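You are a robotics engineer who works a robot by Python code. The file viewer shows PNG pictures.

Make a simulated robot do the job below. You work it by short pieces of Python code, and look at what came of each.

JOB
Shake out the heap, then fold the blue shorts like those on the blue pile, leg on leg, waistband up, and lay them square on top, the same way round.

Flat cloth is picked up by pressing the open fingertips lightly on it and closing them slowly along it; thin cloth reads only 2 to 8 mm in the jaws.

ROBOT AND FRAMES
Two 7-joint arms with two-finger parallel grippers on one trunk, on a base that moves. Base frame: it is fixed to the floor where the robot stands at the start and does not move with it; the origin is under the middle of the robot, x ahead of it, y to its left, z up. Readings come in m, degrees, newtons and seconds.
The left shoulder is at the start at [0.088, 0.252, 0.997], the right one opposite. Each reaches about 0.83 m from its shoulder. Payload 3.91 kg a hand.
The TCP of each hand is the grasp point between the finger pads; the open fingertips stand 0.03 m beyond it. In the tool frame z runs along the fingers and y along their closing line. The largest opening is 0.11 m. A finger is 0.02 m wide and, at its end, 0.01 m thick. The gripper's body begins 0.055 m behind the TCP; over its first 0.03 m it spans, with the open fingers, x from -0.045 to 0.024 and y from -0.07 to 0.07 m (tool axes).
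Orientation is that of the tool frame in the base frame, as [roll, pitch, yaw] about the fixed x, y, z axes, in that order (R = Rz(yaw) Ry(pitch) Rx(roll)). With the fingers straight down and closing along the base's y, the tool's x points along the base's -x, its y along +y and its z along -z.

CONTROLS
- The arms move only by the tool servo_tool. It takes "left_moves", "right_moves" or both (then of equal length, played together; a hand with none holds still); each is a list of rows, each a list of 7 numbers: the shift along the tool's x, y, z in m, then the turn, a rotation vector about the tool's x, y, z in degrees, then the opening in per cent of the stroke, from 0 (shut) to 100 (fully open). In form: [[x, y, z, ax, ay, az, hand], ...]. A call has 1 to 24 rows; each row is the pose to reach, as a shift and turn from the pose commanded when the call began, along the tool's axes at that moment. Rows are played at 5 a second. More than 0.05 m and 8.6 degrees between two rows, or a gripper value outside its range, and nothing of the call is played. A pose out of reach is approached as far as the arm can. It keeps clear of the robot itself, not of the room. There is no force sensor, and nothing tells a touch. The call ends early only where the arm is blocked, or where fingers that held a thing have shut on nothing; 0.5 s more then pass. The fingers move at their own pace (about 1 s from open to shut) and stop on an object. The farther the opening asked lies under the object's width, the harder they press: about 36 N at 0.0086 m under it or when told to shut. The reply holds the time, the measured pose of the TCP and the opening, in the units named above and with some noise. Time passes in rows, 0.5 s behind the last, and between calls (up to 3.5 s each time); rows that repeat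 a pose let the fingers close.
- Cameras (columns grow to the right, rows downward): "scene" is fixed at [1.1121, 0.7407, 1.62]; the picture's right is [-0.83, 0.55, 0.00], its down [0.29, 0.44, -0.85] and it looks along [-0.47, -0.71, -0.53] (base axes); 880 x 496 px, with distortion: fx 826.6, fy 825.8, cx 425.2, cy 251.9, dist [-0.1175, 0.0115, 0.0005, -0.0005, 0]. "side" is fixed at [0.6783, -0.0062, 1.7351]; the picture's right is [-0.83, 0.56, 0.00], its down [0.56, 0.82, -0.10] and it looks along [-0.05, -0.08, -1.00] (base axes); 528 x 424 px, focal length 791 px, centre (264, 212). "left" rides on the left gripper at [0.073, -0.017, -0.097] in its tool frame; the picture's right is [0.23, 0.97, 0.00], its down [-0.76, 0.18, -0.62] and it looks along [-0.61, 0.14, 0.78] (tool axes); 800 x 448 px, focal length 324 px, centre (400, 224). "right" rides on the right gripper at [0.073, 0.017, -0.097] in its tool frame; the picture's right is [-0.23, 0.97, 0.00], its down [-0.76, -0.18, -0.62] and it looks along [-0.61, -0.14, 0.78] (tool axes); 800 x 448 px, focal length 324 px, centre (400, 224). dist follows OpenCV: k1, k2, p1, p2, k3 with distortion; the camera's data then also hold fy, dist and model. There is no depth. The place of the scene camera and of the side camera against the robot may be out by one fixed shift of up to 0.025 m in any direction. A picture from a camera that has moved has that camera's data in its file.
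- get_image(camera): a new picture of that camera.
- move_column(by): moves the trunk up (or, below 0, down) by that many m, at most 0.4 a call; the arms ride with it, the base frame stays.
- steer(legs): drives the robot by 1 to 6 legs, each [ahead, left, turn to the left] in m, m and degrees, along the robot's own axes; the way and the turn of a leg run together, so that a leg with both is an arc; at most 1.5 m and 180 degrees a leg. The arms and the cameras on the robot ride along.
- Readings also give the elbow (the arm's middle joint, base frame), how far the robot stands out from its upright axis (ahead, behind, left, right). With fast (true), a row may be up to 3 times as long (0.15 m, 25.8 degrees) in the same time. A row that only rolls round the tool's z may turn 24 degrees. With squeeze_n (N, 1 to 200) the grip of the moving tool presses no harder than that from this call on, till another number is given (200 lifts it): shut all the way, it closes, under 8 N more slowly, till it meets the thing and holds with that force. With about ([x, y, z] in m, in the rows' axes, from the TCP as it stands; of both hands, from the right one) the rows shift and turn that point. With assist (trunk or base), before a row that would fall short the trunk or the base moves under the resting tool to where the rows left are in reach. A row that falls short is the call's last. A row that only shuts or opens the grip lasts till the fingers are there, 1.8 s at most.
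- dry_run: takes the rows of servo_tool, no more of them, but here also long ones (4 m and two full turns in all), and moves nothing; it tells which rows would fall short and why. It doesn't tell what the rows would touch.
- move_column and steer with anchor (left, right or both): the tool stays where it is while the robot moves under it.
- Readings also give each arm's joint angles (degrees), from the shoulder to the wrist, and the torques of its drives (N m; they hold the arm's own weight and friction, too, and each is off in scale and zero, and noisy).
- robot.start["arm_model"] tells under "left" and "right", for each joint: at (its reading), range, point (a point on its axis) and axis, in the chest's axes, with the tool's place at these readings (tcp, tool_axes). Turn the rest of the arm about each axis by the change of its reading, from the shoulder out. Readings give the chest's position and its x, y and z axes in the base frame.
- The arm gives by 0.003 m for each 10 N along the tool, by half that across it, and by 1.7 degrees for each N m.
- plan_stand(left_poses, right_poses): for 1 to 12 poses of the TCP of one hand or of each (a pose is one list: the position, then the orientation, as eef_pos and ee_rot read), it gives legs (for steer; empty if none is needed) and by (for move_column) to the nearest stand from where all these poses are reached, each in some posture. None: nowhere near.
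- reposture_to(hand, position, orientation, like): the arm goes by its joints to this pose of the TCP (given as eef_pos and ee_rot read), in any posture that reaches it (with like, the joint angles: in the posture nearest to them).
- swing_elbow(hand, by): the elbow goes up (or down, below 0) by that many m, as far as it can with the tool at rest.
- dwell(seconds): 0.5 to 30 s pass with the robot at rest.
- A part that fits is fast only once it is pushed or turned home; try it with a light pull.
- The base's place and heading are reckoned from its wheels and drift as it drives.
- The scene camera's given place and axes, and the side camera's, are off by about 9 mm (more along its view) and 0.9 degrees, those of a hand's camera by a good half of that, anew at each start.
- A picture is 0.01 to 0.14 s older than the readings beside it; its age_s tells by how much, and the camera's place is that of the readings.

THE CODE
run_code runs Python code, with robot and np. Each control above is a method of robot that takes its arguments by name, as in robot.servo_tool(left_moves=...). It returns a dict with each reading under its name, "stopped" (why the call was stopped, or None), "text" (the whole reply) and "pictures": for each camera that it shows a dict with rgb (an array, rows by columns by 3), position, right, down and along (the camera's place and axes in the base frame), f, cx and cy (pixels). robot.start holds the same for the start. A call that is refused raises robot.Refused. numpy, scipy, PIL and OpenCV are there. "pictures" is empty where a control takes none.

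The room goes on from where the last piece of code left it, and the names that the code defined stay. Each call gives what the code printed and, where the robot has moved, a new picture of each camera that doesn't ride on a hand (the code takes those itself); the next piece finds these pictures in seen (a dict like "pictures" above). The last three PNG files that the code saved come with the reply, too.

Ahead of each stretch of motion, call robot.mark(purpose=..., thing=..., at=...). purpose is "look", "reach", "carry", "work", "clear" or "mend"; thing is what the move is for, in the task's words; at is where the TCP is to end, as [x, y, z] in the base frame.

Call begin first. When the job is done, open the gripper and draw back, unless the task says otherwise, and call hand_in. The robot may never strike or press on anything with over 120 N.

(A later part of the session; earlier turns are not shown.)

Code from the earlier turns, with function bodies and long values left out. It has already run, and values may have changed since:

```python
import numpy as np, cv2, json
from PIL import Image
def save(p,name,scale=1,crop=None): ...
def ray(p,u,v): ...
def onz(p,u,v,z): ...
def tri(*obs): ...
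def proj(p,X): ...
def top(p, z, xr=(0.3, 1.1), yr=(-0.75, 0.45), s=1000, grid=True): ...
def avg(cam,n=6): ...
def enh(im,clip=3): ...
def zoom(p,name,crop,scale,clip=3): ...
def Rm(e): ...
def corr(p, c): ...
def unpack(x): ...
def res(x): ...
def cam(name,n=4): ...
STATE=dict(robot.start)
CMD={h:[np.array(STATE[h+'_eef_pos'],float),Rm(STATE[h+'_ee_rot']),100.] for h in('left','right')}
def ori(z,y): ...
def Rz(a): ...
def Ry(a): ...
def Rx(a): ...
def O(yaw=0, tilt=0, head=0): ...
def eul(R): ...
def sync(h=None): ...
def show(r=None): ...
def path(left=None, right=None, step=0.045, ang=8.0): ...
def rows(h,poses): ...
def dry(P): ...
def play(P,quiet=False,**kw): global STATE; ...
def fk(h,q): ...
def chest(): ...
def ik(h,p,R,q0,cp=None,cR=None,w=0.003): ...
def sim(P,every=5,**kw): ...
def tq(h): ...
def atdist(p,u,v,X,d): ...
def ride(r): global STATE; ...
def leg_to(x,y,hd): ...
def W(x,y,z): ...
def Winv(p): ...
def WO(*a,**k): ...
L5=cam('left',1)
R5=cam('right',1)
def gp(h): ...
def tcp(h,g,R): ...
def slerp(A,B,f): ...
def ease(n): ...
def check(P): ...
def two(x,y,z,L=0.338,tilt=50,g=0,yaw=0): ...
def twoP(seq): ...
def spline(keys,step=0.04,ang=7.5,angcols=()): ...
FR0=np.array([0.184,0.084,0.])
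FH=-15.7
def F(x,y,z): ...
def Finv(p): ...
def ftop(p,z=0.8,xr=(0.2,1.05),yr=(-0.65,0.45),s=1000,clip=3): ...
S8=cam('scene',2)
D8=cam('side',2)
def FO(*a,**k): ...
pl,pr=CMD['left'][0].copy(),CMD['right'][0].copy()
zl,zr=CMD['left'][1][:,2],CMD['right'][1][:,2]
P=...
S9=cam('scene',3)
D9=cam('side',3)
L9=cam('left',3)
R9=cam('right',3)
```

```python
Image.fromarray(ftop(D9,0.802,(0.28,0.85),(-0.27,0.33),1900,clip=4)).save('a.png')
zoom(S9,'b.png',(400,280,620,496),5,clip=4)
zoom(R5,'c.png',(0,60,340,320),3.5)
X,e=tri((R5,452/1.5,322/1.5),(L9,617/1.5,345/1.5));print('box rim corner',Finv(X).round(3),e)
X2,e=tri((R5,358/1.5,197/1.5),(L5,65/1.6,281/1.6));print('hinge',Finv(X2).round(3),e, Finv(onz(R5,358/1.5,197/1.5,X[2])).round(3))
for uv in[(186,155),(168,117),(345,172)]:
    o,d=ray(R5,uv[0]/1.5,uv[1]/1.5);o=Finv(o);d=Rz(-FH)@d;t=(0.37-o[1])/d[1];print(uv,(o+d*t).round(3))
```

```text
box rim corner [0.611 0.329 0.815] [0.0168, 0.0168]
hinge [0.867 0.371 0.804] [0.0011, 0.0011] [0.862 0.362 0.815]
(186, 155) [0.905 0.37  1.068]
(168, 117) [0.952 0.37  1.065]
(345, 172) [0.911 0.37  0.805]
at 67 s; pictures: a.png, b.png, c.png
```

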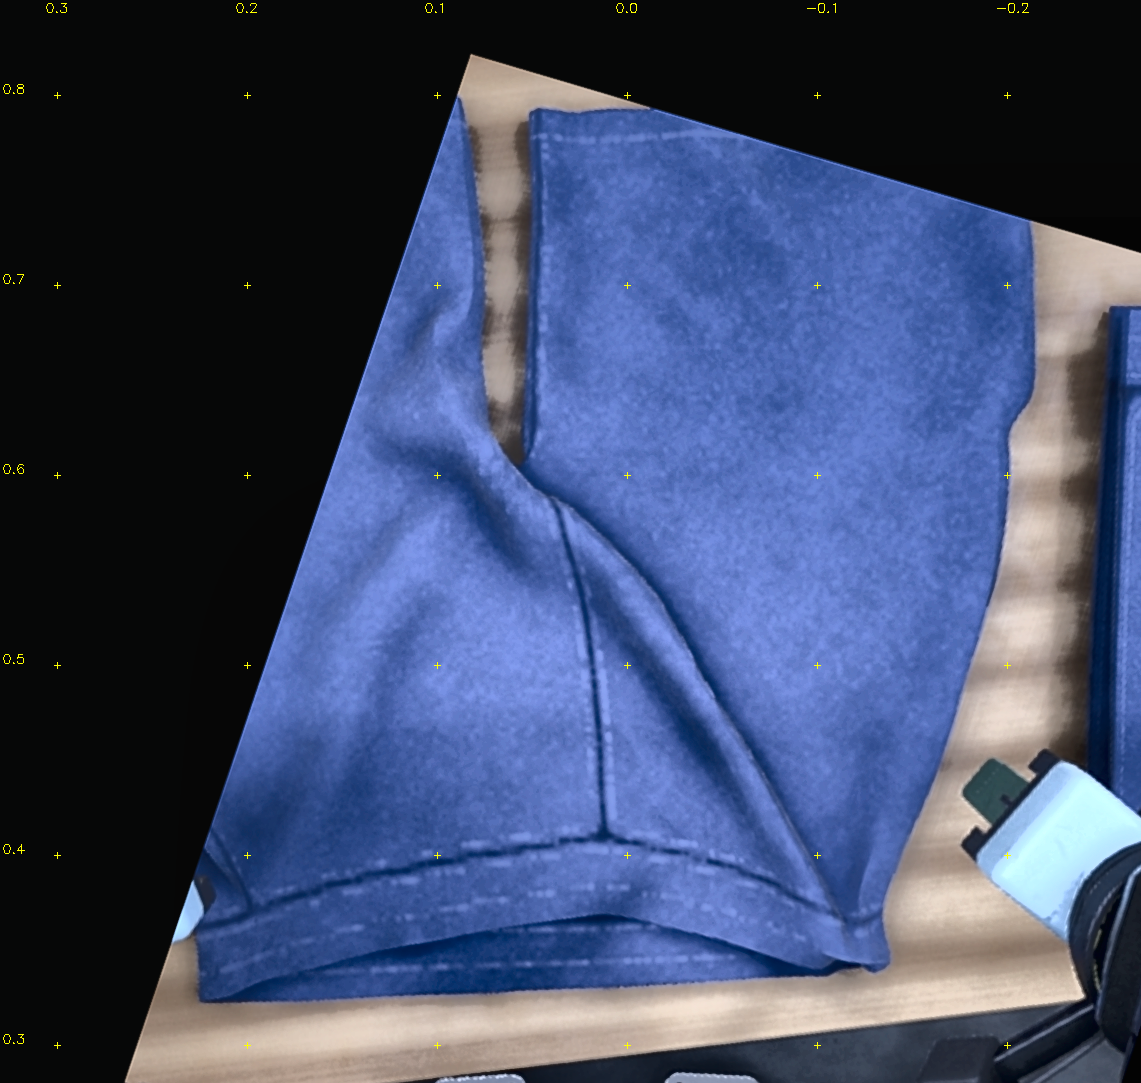

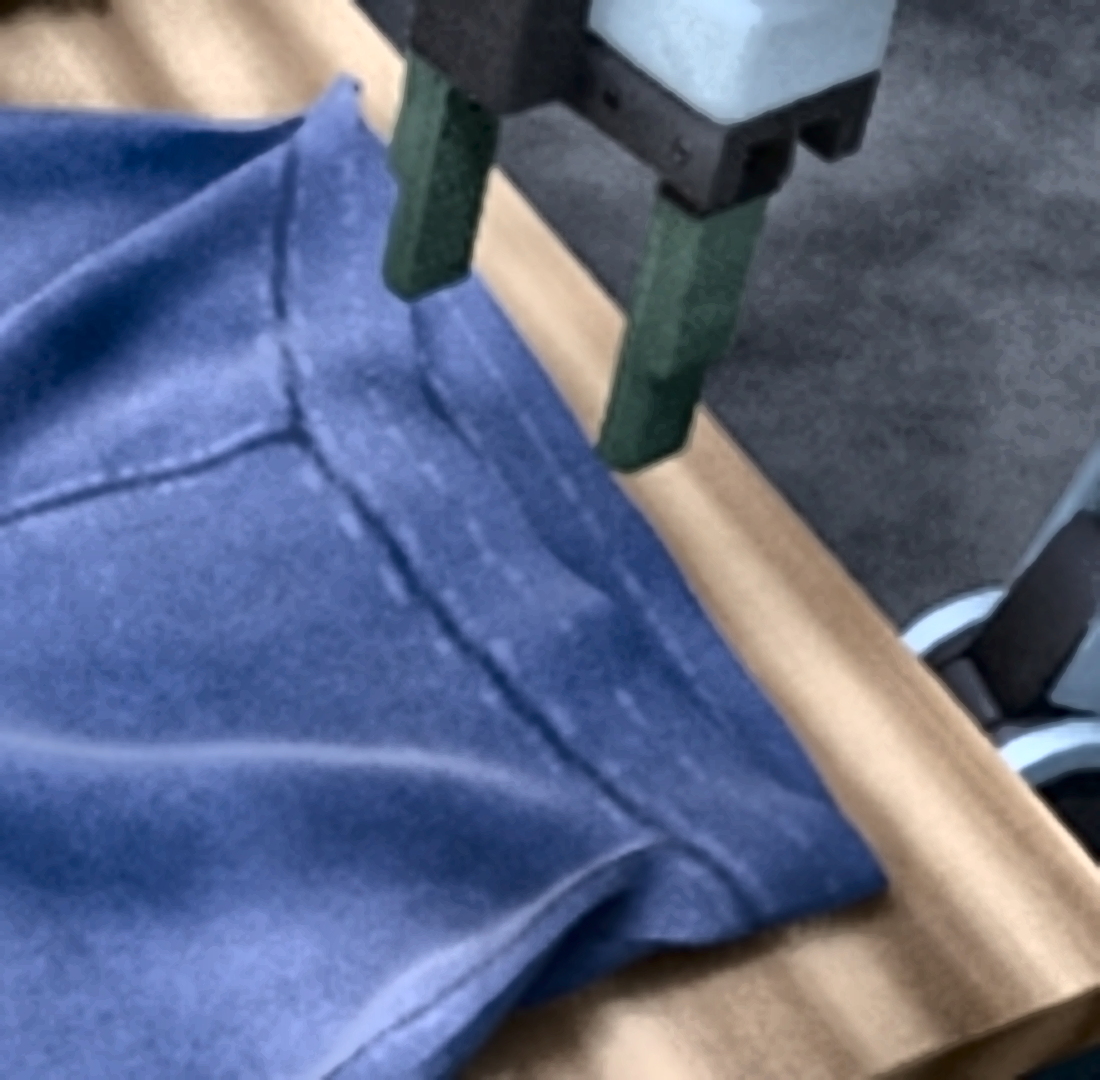

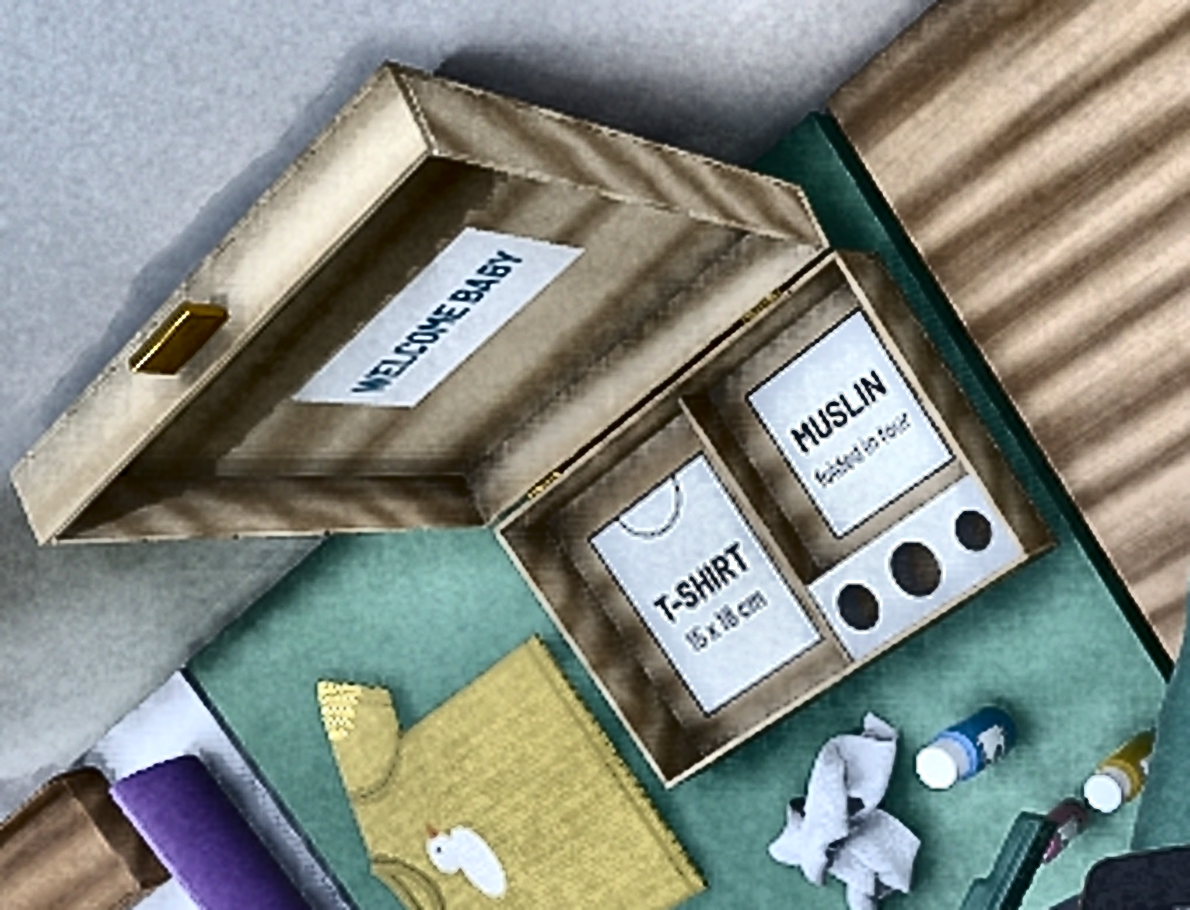

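```python
def chest_at(x,y,hd,z):
    # stand in the work frame
    f=(z-1.009)/0.197;dx=0.072-0.047*f;pit=35.9-16.2*f
    R=Rz(FH+hd);return F(x,y,0)+R@[dx,0,z],R@Ry(pit)
def HO(cam_dir,lean=0,lean_dir=0):
    # work frame: camera side toward cam_dir (deg); fingers point down, leant by lean toward lean_dir
    return Rz(FH)@O(cam_dir-180,lean,lean_dir)
qL=np.array([130,50,-105,120,-80,80,-30.]);qR=np.array([130,15,-100,60,-70,75,0.])
for (x,y,hd,z) in [(0.14,-0.05,45,1.05),(0.14,-0.05,45,1.1),(0.13,-0.03,40,1.05),(0.15,-0.08,50,1.1),(0.12,-0.05,45,1.0)]:
    print((x,y,hd,z))
    for dy,items in [(0,[('left',(0.345,0.2,0.828),HO(0)),('left',(0.345,0.235,0.828),HO(0)),('right',(0.775,0.305,0.828),HO(115,10,115)),('left',(0.345,0.195,0.93),HO(0)),('right',(0.775,0.22,0.98),HO(175))]),
                     (-0.28,[('left',(0.345,-0.085,0.93),HO(0)),('left',(0.36,-0.115,0.84),HO(0,20,90)),('right',(0.79,-0.17,0.835),HO(245))])]:
        cp,cR=chest_at(x,y+dy,hd,z)
        for h,p,R in items:
            q,e,a=ik(h,F(*p),R,qL if h=='left' else qR,cp,cR);print('  ',h,p,(Rz(-hd)@(np.array(p)-[x,y+dy,0])).round(2),q.round(),round(e,3),round(a,1))
r=robot.plan_stand(left_poses=[[*F(0.345,0.21,0.828),*eul(HO(0))]],right_poses=[[*F(0.775,0.305,0.828),*eul(HO(115,10,115))]]);print(r['text'])
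```

```text
(0.14, -0.05, 45, 1.05)
   left (0.345, 0.2, 0.828) [0.32 0.03 0.83] [ 131.   17. -101.  129.  -90.   79.   66.] 0.0 0.0
   left (0.345, 0.235, 0.828) [0.35 0.06 0.83] [ 131.   23. -102.  129.  -89.   78.   60.] 0.0 0.0
   right (0.775, 0.305, 0.828) [ 0.7  -0.2   0.83] [ 125.   20. -102.   47.  -74.   76.  -45.] 0.0 0.0
   left (0.345, 0.195, 0.93) [0.32 0.03 0.93] [ 153.   17. -100.  128.  -67.   73.   59.] 0.0 0.0
   right (0.775, 0.22, 0.98) [ 0.64 -0.26  0.98] [140.  31. -99.  64. -76.  97. -98.] 0.0 0.0
   left (0.345, -0.085, 0.93) [0.32 0.03 0.93] [ 153.   17. -100.  128.  -67.   73.   59.] 0.0 0.0
   left (0.36, -0.115, 0.84) [ 0.31 -0.    0.84] [ 138.   -3. -103.  124.  -88.   90.   80.] 0.0 0.0
   right (0.79, -0.17, 0.835) [ 0.57 -0.35  0.84] [ 131.   52. -105.   88.  -84.   82. -165.] 0.0 0.0
(0.14, -0.05, 45, 1.1)
   left (0.345, 0.2, 0.828) [0.32 0.03 0.83] [ 117.   18. -103.  126.  -99.   80.   64.] 0.0 0.0
   left (0.345, 0.235, 0.828) [0.35 0.06 0.83] [ 118.   23. -104.  125.  -98.   79.   58.] 0.0 0.0
   right (0.775, 0.305, 0.828) [ 0.7  -0.2   0.83] [ 115.   15. -102.   37.  -73.   73.  -50.] 0.0 0.0
   left (0.345, 0.195, 0.93) [0.32 0.03 0.93] [ 139.   17. -102.  128.  -77.   73.   62.] 0.0 0.0
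   right (0.775, 0.22, 0.98) [ 0.64 -0.26  0.98] [ 132.   30. -102.   63.  -77.   91.  -98.] 0.0 0.0
   left (0.345, -0.085, 0.93) [0.32 0.03 0.93] [ 139.   17. -102.  128.  -77.   73.   62.] 0.0 0.0
   left (0.36, -0.115, 0.84) [ 0.31 -0.    0.84] [ 122.   -2. -106.  122.  -99.   94.   79.] 0.0 0.0
   right (0.79, -0.17, 0.835) [ 0.57 -0.35  0.84] [ 123.   49. -109.   84.  -85.   75. -167.] 0.0 0.0
(0.13, -0.03, 40, 1.05)
   left (0.345, 0.2, 0.828) [0.31 0.04 0.83] [ 130.   18. -101.  132.  -90.   79.   73.] 0.0 0.0
   left (0.345, 0.235, 0.828) [0.34 0.06 0.83] [ 131.   24. -102.  132.  -90.   79.   67.] 0.0 0.0
   right (0.775, 0.305, 0.828) [ 0.71 -0.16  0.83] [ 124.   12. -101.   38.  -73.   78.  -51.] 0.0 0.0
   left (0.345, 0.195, 0.93) [0.31 0.03 0.93] [ 154.   18. -101.  130.  -66.   71.   65.] 0.0 0.0
   right (0.775, 0.22, 0.98) [ 0.65 -0.22  0.98] [ 139.   24.  -99.   57.  -76.   97. -103.] 0.0 0.0
   left (0.345, -0.085, 0.93) [0.31 0.03 0.93] [ 154.   18. -101.  130.  -66.   71.   65.] 0.0 0.0
   left (0.36, -0.115, 0.84) [0.3  0.   0.84] [ 139.   -3. -104.  125.  -86.   89.   85.] 0.0 0.0
   right (0.79, -0.17, 0.835) [ 0.6  -0.32  0.84] [ 130.   46. -104.   83.  -84.   82. -169.] 0.0 0.0
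(0.15, -0.08, 50, 1.1)
   left (0.345, 0.2, 0.828) [0.34 0.03 0.83] [ 118.   18. -104.  123.  -98.   79.   56.] 0.0 0.0
   left (0.345, 0.235, 0.828) [0.37 0.05 0.83] [ 119.   23. -105.  121.  -97.   77.   49.] 0.0 0.0
   right (0.775, 0.305, 0.828) [ 0.7  -0.23  0.83] [ 116.   20. -103.   42.  -74.   72.  -46.] 0.0 0.0
   left (0.345, 0.195, 0.93) [0.34 0.03 0.93] [ 138.   17. -102.  125.  -77.   74.   53.] 0.0 0.0
   right (0.775, 0.22, 0.98) [ 0.63 -0.29  0.98] [ 133.   34. -103.   66.  -77.   91.  -95.] 0.0 0.0
   left (0.345, -0.085, 0.93) [0.34 0.03 0.93] [ 138.   17. -102.  125.  -77.   74.   53.] 0.0 0.0
   left (0.36, -0.115, 0.84) [ 0.32 -0.    0.84] [ 121.    0. -105.  121. -102.   95.   72.] 0.0 0.0
   right (0.79, -0.17, 0.835) [ 0.56 -0.37  0.84] [ 124.   53. -110.   87.  -85.   75. -163.] 0.0 0.0
(0.12, -0.05, 45, 1.0)
   left (0.345, 0.2, 0.828) [0.34 0.02 0.83] [145.  15. -99. 127. -78.  76.  64.] 0.0 0.0
   left (0.345, 0.235, 0.828) [0.36 0.04 0.83] [ 144.   21. -100.  126.  -79.   77.   58.] 0.0 0.0
   right (0.775, 0.305, 0.828) [ 0.71 -0.21  0.83] [ 133.   21. -100.   46.  -73.   82.  -46.] 0.0 0.0
   left (0.345, 0.195, 0.93) [0.33 0.01 0.93] [163.  16. -97. 122. -58.  76.  54.] 0.0 0.0
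   right (0.775, 0.22, 0.98) [ 0.65 -0.27  0.98] [ 148.   29.  -98.   56.  -76.  103. -102.] 0.0 0.0
   left (0.345, -0.085, 0.93) [0.33 0.01 0.93] [163.  16. -97. 122. -58.  76.  54.] 0.0 0.0
   left (0.36, -0.115, 0.84) [ 0.32 -0.02  0.84] [ 153.   -4. -100.  121.  -78.   86.   75.] 0.0 0.0
   right (0.79, -0.17, 0.835) [ 0.59 -0.36  0.84] [ 138.   53. -101.   86.  -83.   89. -168.] 0.0 0.0
legs: [[0.075, 0.0, 0.0], [0.0, 0.0, 60.0]]
by: -0.1
at 67 s; pictures: scene, side
```

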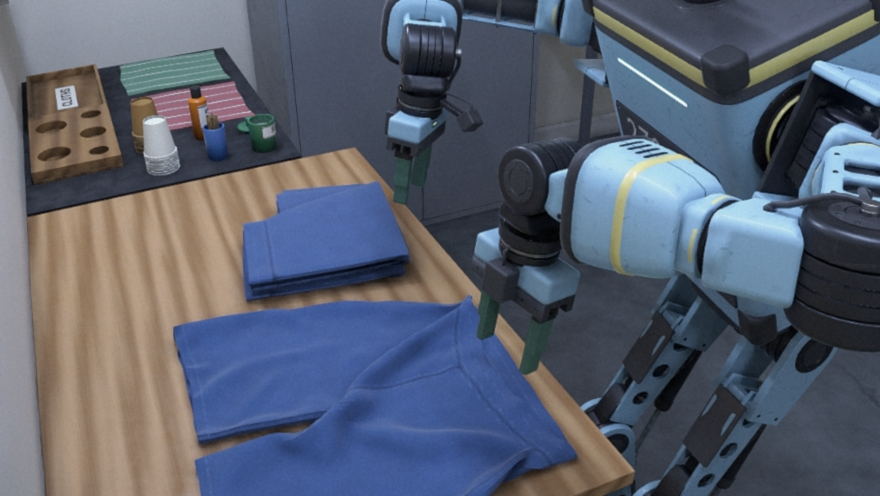

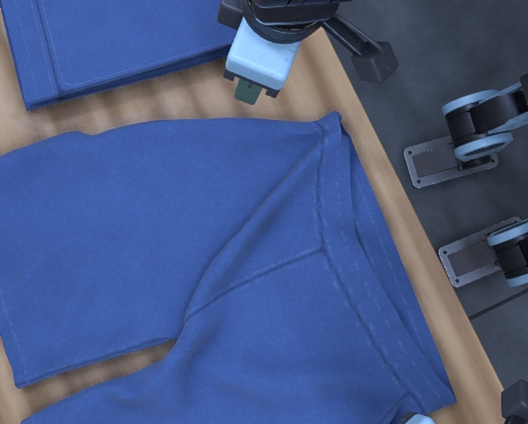

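```python
def leg_to(x,y,hd):
    x0,y0,h0=STATE['robot x, y, heading'];th=hd-h0;d=Rz(-h0-th/2)@np.array([x-x0,y-y0,0]);a=np.radians(th/2)
    if abs(a)>1e-3: d=d*a/np.sin(a)
    return [float(d[0]),float(d[1]),float(th)]
def fleg(x,y,hd): p=F(x,y,0);return leg_to(p[0],p[1],hd+FH)
def fbase(): b=STATE['robot x, y, heading'];return Finv([b[0],b[1],0])[:2].round(3),round(b[2]-FH,1)
robot.mark(purpose='reach',thing='left waist and hem corners of the blue shorts',at=F(0.775,0.305,0.83).tolist())
r=ride(robot.steer(legs=[fleg(0.14,-0.06,48)]));print(fbase())
if not r['stopped']: r=ride(robot.move_column(by=-0.1))
print(Finv(STATE['left_eef_pos']),Finv(STATE['right_eef_pos']))
```

```text
t 69.5 stopped None base [0.3004, -0.0136, 32.6] chest [0.3183, 0.0032, 1.2079]
  left [0.534, 0.4013, 1.0311] [-177.2, 7.6, -127.1] w 0.0612 err [0. 0. 0.] q [125.1, 52.2, -105.1, 124.4, -91.2, 79.9, -88.1]
  right [0.7435, 0.0725, 1.0312] [174.8, 6.2, 172.1] w 0.0596 err [0. 0. 0.] q [115.2, 44.6, -93.4, 122.8, -94.1, 86.7, -61.5]
(array([ 0.138, -0.062]), 48.3)
t 71.3 stopped None base [0.3007, -0.0137, 32.6] chest [0.3439, 0.0195, 1.1042]
  left [0.5343, 0.401, 0.9324] [-177.1, 7.5, -127.2] w 0.0612 err [0. 0. 0.] q [104.2, 52.7, -66.4, 130.2, -98.4, 102.2, -86.3]
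  right [0.7445, 0.0729, 0.9326] [174.6, 6.2, 172.2] w 0.0596 err [0. 0. 0.] q [104.3, 43.2, -66.9, 128.5, -100.1, 105.2, -59.4]
[0.25145058 0.39996462 0.9324    ] [0.54259239 0.14098567 0.9326    ]
at 71 s; pictures: scene, side
```

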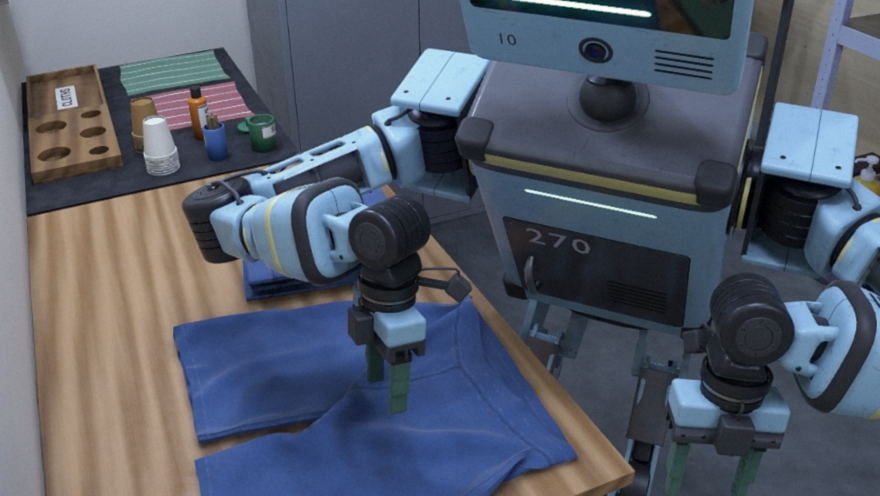

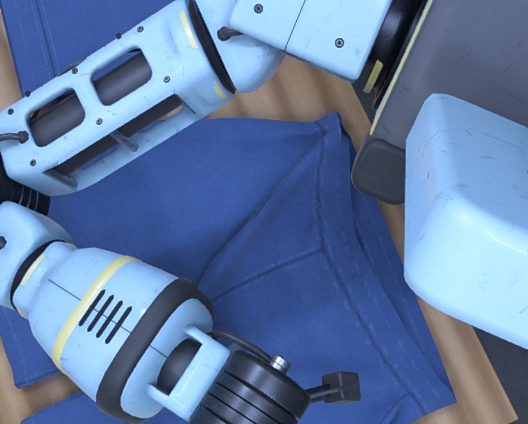

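```python
P=path(left=[(F(0.30,0.28,0.93),HO(-50),62),(F(0.352,0.20,0.875),HO(10),68)],
       right=[(F(0.68,0.22,0.94),HO(150,8,130),58),(F(0.77,0.295,0.895),HO(118,10,118),60)])
sim(P);play(P)
L10=cam('left',3);R10=cam('right',3);S10=cam('scene',3);D10=cam('side',3)
save(enh(L10['rgb']),'a.png',1.5);save(enh(R10['rgb']),'b.png',1.5)
Image.fromarray(np.hstack([ftop(L10,0.80,(0.22,0.52),(0.05,0.35),2000),ftop(R10,0.80,(0.62,0.92),(0.12,0.42),2000)])).save('c.png')
```

```text
left 4 [0.543 0.321 0.931] [105.  38. -68. 131. -94. 108. -33.] 0.0 0.0
left 9 [0.556 0.25  0.916] [103.  26. -71. 128. -95. 108.  16.] 0.0 0.0
left 14 [0.573 0.193 0.882] [  99.   16.  -75.  124. -103.  108.   58.] 0.0 0.0
left 15 [0.577 0.181 0.875] [  98.   14.  -76.  123. -105.  108.   66.] 0.0 0.0
right 4 [0.841 0.097 0.937] [105.  42. -64. 106. -98. 102. -56.] 0.0 0.0
right 9 [0.925 0.124 0.929] [106.  36. -63.  82. -99.  99. -52.] 0.0 0.0
right 14 [0.992 0.154 0.901] [ 108.   26.  -64.   57. -104.   94.  -47.] 0.0 0.0
right 15 [1.005 0.16  0.895] [ 109.   24.  -64.   51. -104.   92.  -46.] 0.0 0.0
t 75.0 stopped None base [0.3007, -0.0137, 32.6] chest [0.344, 0.0197, 1.1037]
  left [0.5775, 0.1811, 0.873] [-179.8, -0.1, -5.3] w 0.0732 err [ 0.0005 -0.0002 -0.002 ] q [107.8, 15.4, -84.9, 122.6, -99.3, 98.0, 68.2]
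  right [1.0047, 0.1589, 0.8936] [-180.0, -9.7, 102.2] w 0.0656 err [-0.0004 -0.0007 -0.0014] q [110.0, 24.3, -67.7, 50.9, -101.7, 91.0, -45.7]
at 75 s; pictures: scene, side, a.png, b.png, c.png
```

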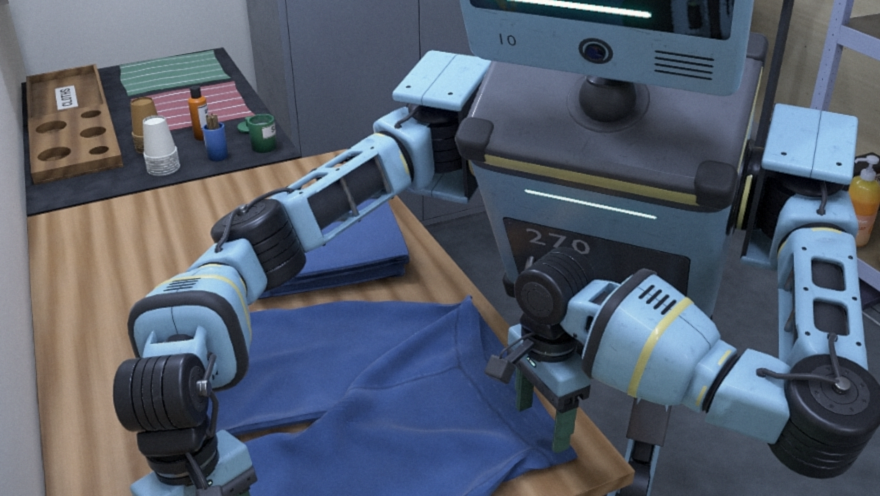

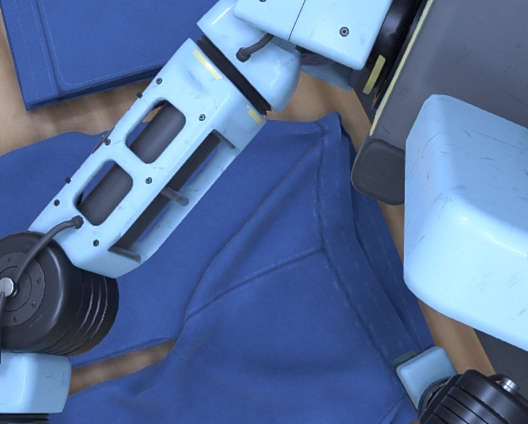

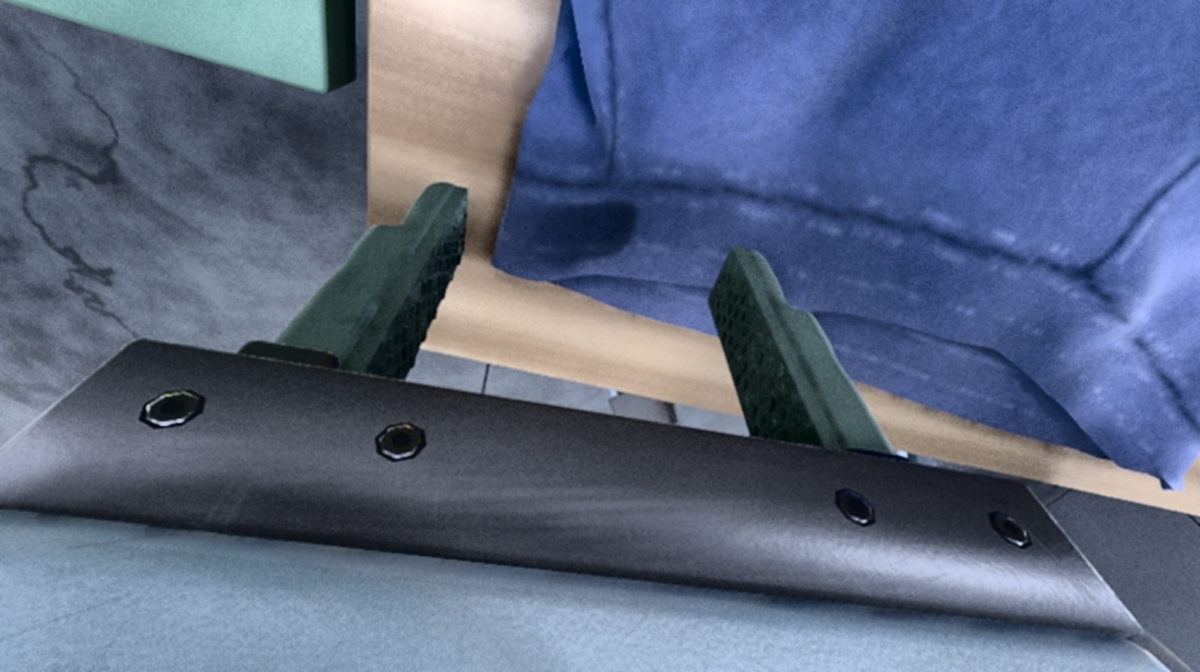

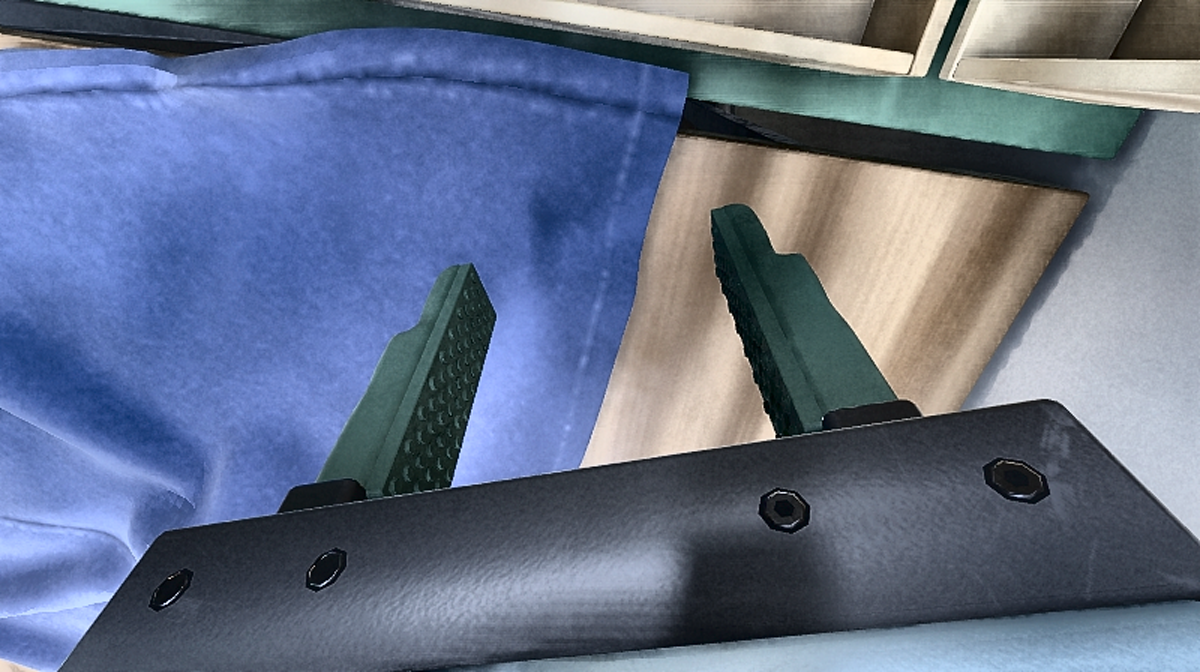

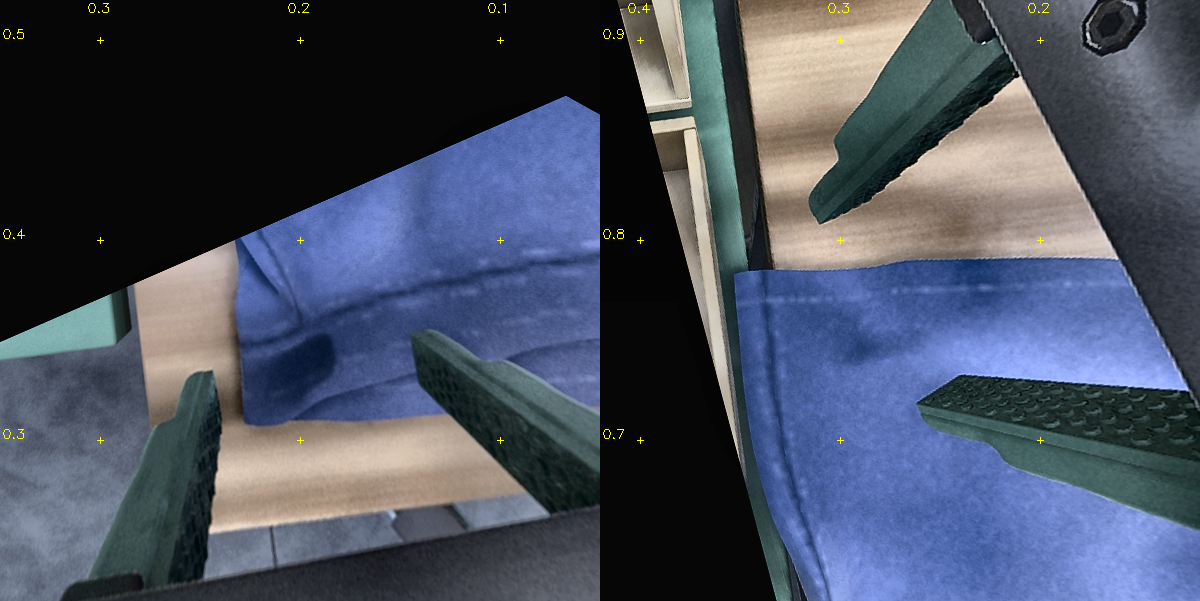

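```python
e0={h:np.array(STATE[h+'_eef_pos'])-CMD[h][0] for h in CMD};t0={h:tq(h) for h in CMD}
robot.mark(purpose='reach',thing='left waist and hem corners of the blue shorts',at=F(0.772,0.299,0.828).tolist())
play(path(left=[(F(0.338,0.199,0.845),HO(15),68,2),(F(0.338,0.199,0.828),HO(15),68,2)],right=[(F(0.772,0.299,0.845),HO(118,10,118),57,2),(F(0.772,0.299,0.829),HO(118,10,118),57,2)]))
for h in CMD: print(h,(tq(h)-t0[h]).round(1))
L11=cam('left',2);R11=cam('right',2)
save(enh(L11['rgb']),'a.png',1.5);save(enh(R11['rgb']),'b.png',1.5)
```

```text
t 76.5 stopped None base [0.3007, -0.0137, 32.6] chest [0.3434, 0.0194, 1.1041]
  left [0.5637, 0.1851, 0.8305] [179.1, -0.2, -0.7] w 0.0755 err [0.0005 0.001  0.0025] q [103.0, 18.1, -88.8, 124.3, -105.9, 94.8, 72.0]
  right [1.0072, 0.162, 0.8295] [-179.9, -9.8, 102.3] w 0.0625 err [-0.0009 -0.0009  0.0005] q [105.2, 22.1, -69.0, 45.8, -103.0, 84.6, -49.0]
left [-2.8  0.5 -2.5 -0.2 -0.3 -0.3  0. ]
right [-2.1 -1.2 -1.7 -0.6  0.   0.2  0. ]
at 77 s; pictures: scene, side, a.png, b.png
```

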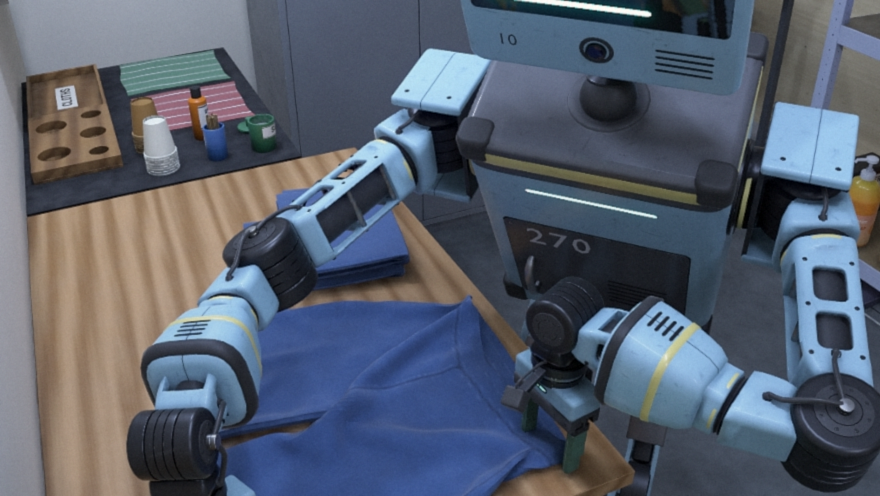

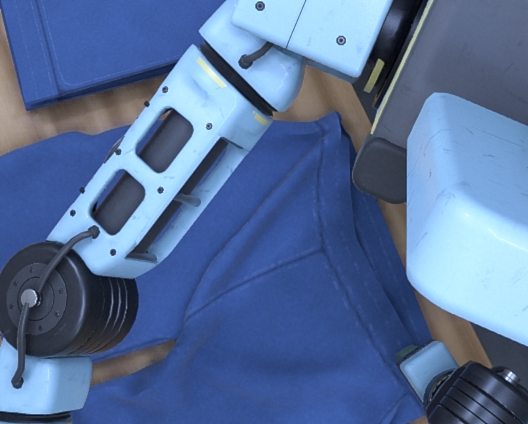

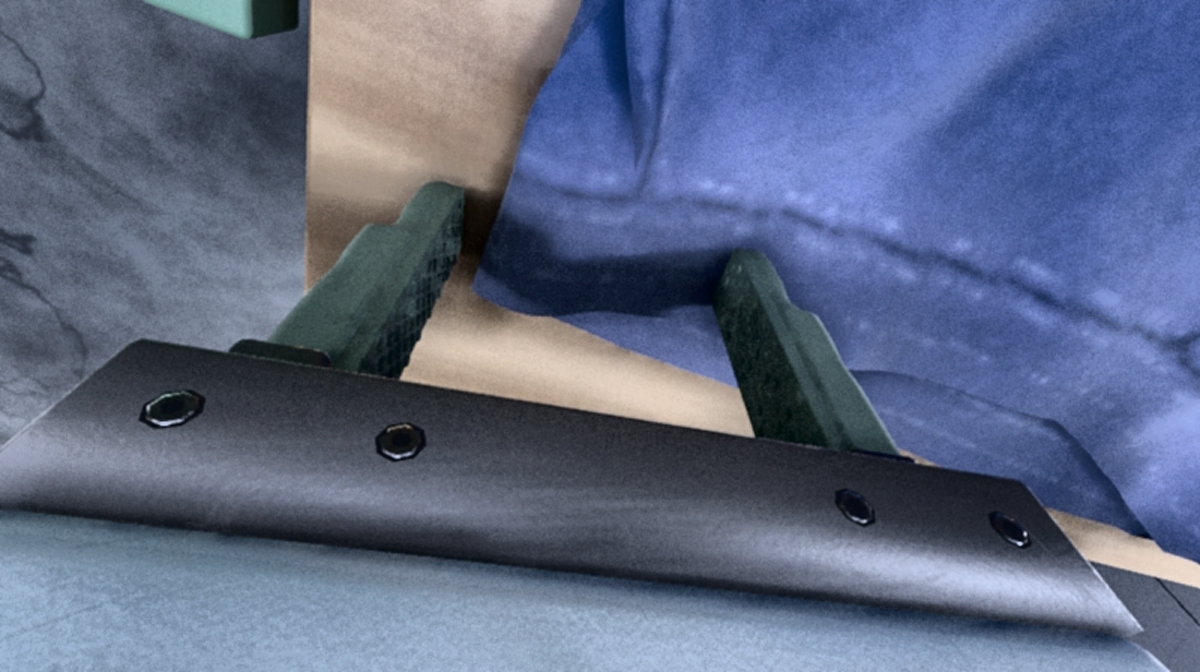

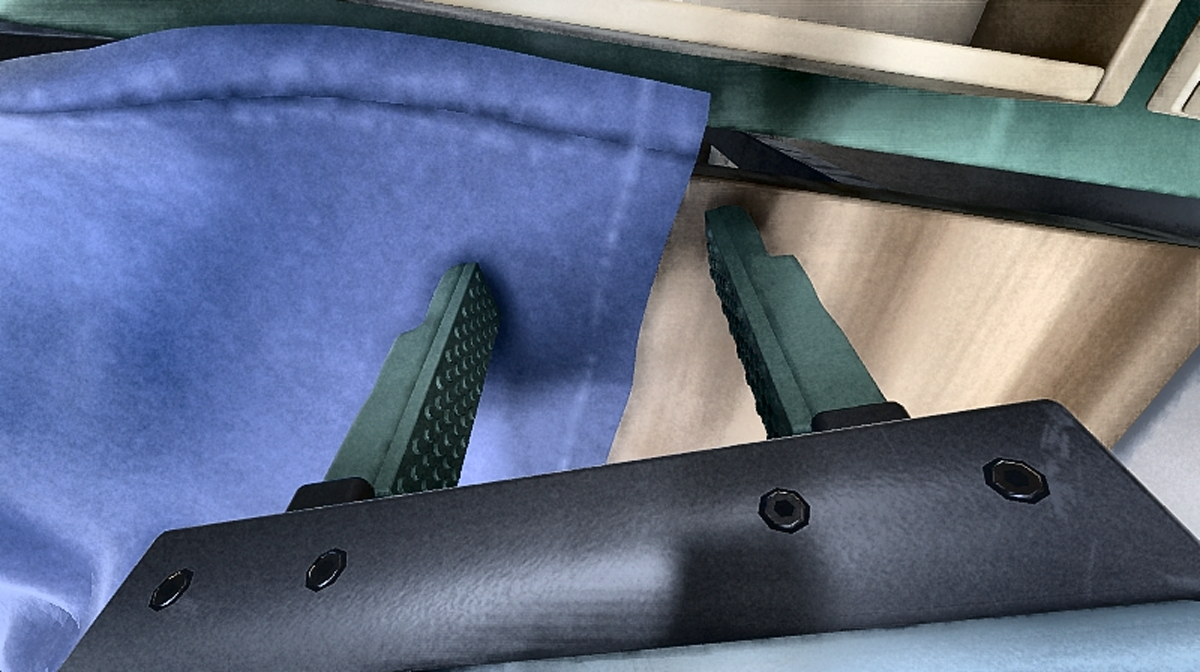

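```python
robot.mark(purpose='work',thing='blue shorts, smooth the waistband and pinch the hem corner',at=F(0.328,0.231,0.829).tolist())
play(path(left=[(F(0.328,0.231,0.8285),None,48,8),(None,None,48,1)],right=[(F(0.772,0.299,0.8265),None,0,8),(None,None,0,1)]))
L11=cam('left',2);R11=cam('right',2);D11=cam('side',2)
save(enh(L11['rgb']),'a.png',1.5);save(enh(R11['rgb']),'b.png',1.5)
Image.fromarray(ftop(D11,0.802,(0.28,0.85),(-0.27,0.33),1500,clip=4)).save('c.png')
```

```text
t 78.6 stopped None base [0.3007, -0.0137, 32.6] chest [0.343, 0.0185, 1.1039]
  left [0.5635, 0.2161, 0.8307] [179.2, -0.1, -0.5] w 0.0529 err [ 0.0012 -0.0015  0.0022] q [103.3, 23.5, -88.1, 125.0, -105.3, 94.0, 67.6]
  right [1.0068, 0.162, 0.8295] [-179.7, -9.9, 102.1] w 0.0039 err [-0.0013 -0.0009  0.003 ] q [105.3, 21.8, -69.0, 45.2, -102.9, 84.6, -49.2]
at 79 s; pictures: scene, side, a.png, b.png, c.png
```

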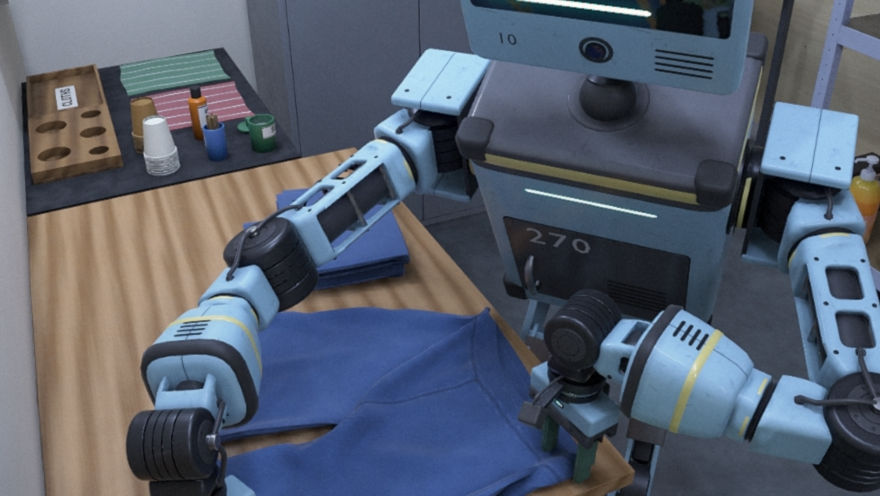

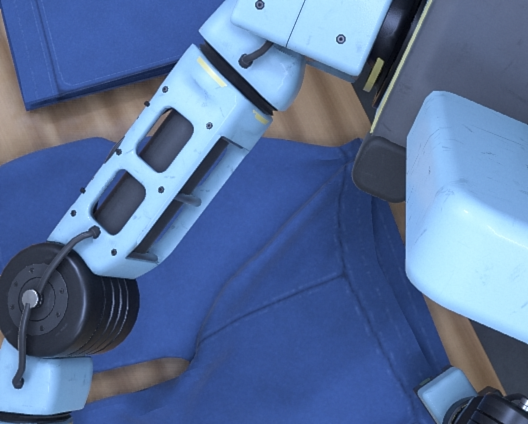

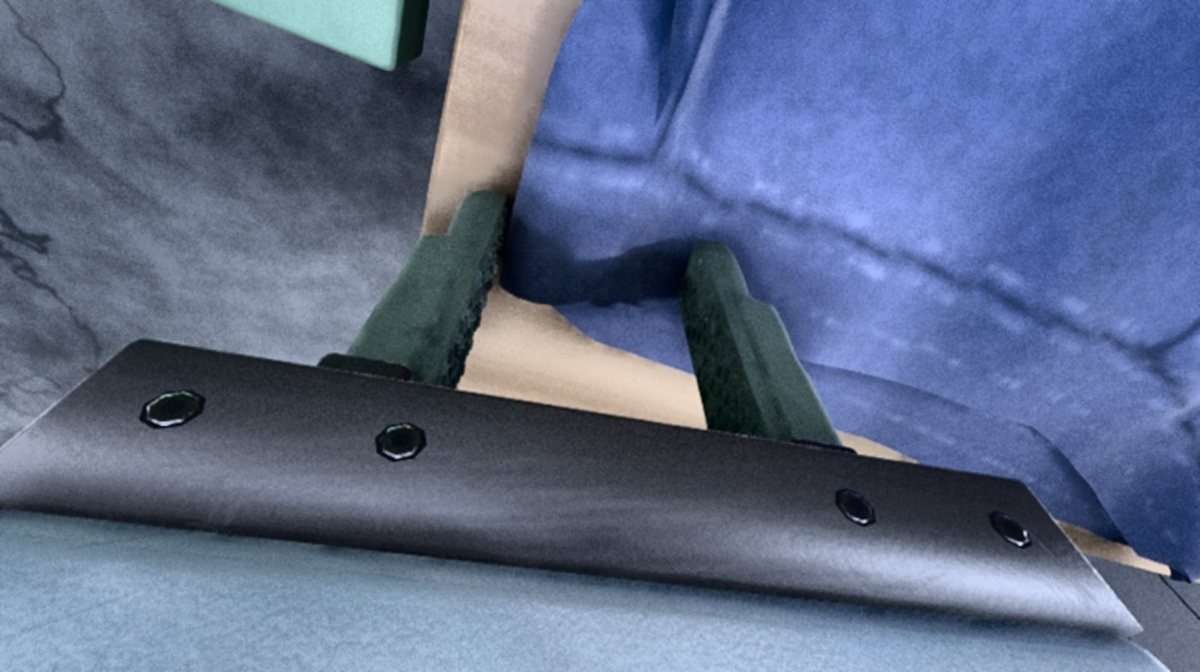

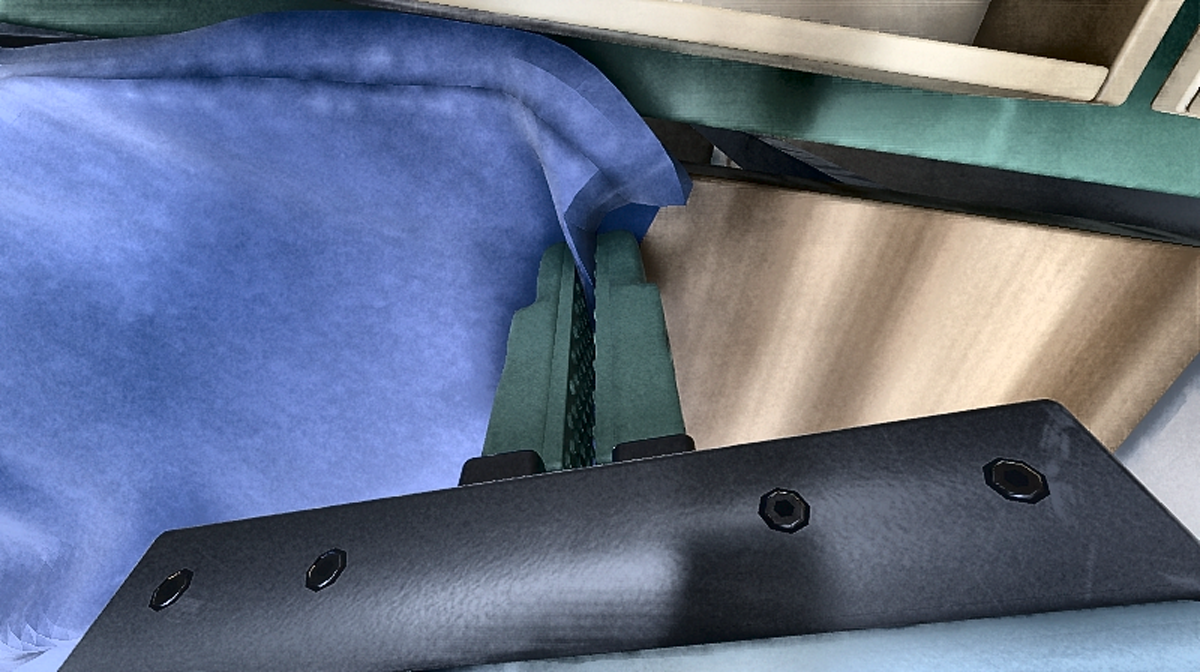

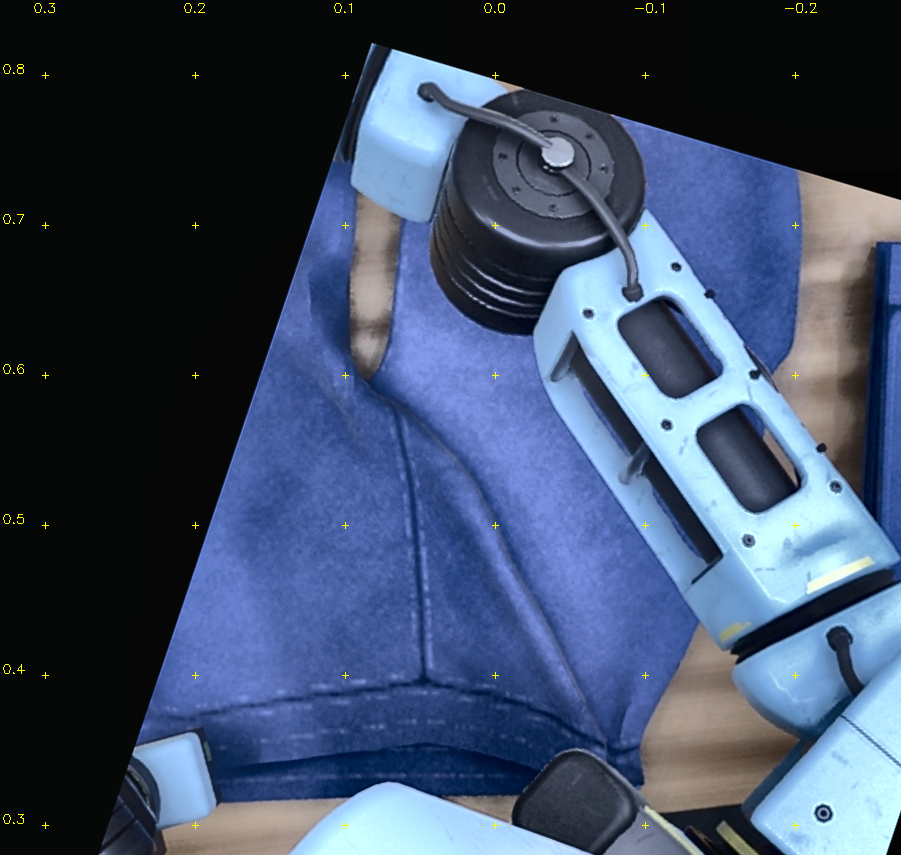

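```python
R11=cam('right',4);L11=cam('left',4)
zoom(R11,'a.png',(320,50,520,260),5,clip=5);zoom(L11,'b.png',(280,80,560,290),4,clip=5)
```

```text
at 79 s; pictures: a.png, b.png
```

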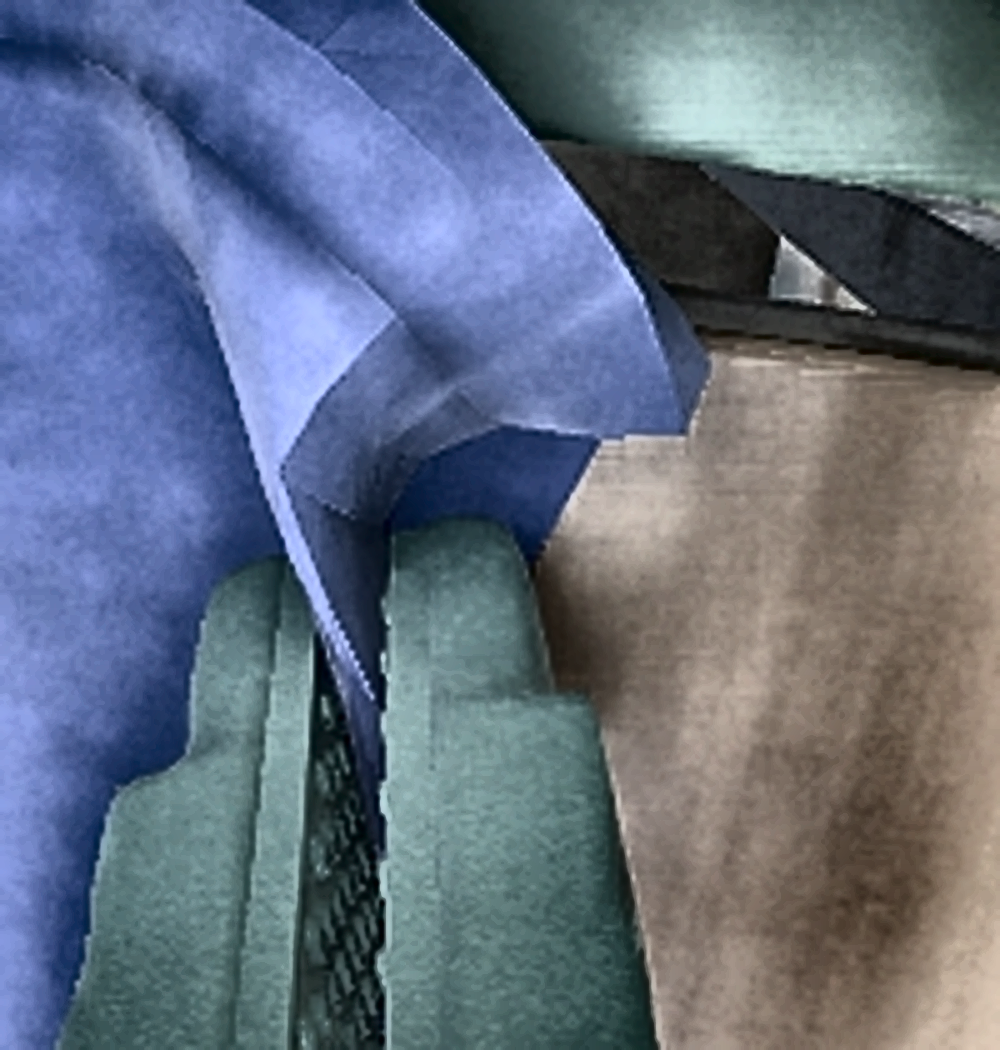

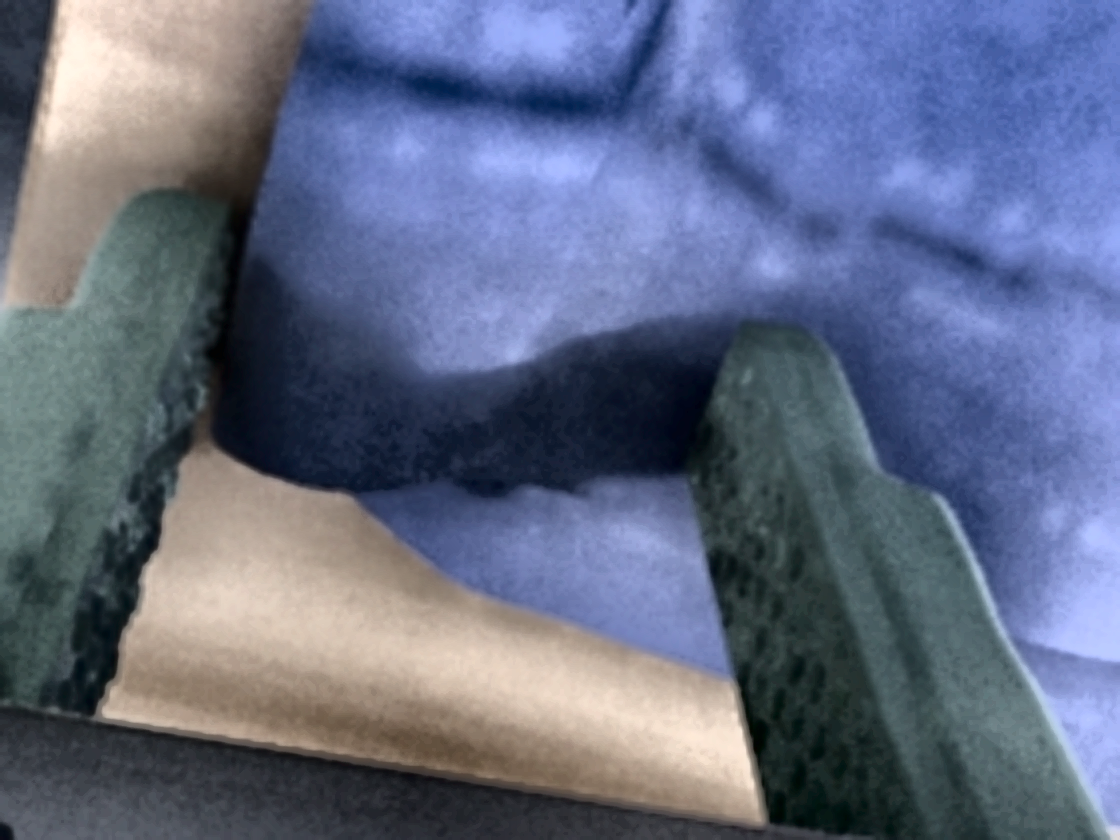

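```python
pr,Rr,_=CMD['right'];pl,Rl,_=CMD['left'];pr=pr.copy();pl=pl.copy()
c=Rr[:,1].copy();c[2]=0;Rr2=Rr@Rx(2.5);cl=Rl[:,1].copy();cl[2]=0;Rl2=Rl@Rx(-1.5)
robot.mark(purpose='mend',thing='hem corner of the blue shorts, take both layers',at=(pr-c*0.036).tolist())
play(path(right=[(pr-c*0.019-[0,0,0.001],Rr2,42,4),(None,None,42,1),(pr-c*0.036-[0,0,0.002],Rr2,0,8),(None,None,0,1)],
          left=[(pl-[0,0,0.001],Rl2,48,4),(None,None,48,1),(pl+cl*0.018-[0,0,0.002],Rl2,0,8),(None,None,0,1)]))
R11=cam('right',3);L11=cam('left',3)
zoom(R11,'a.png',(250,20,600,290),3.4,clip=4);zoom(L11,'b.png',(250,20,600,290),3.4,clip=4)
```

```text
t 81.6 stopped None base [0.3007, -0.0137, 32.6] chest [0.3433, 0.0192, 1.104]
  left [0.5631, 0.2008, 0.8306] [178.5, -0.4, -0.7] w 0.0053 err [0.001  0.0012 0.0041] q [103.4, 21.3, -88.7, 125.0, -105.4, 93.4, 69.6]
  right [0.9739, 0.1556, 0.8293] [-177.7, -10.1, 102.3] w 0.0033 err [0.001  0.0003 0.0048] q [102.7, 26.8, -68.6, 58.1, -101.7, 86.8, -42.1]
at 82 s; pictures: scene, side, a.png, b.png
```

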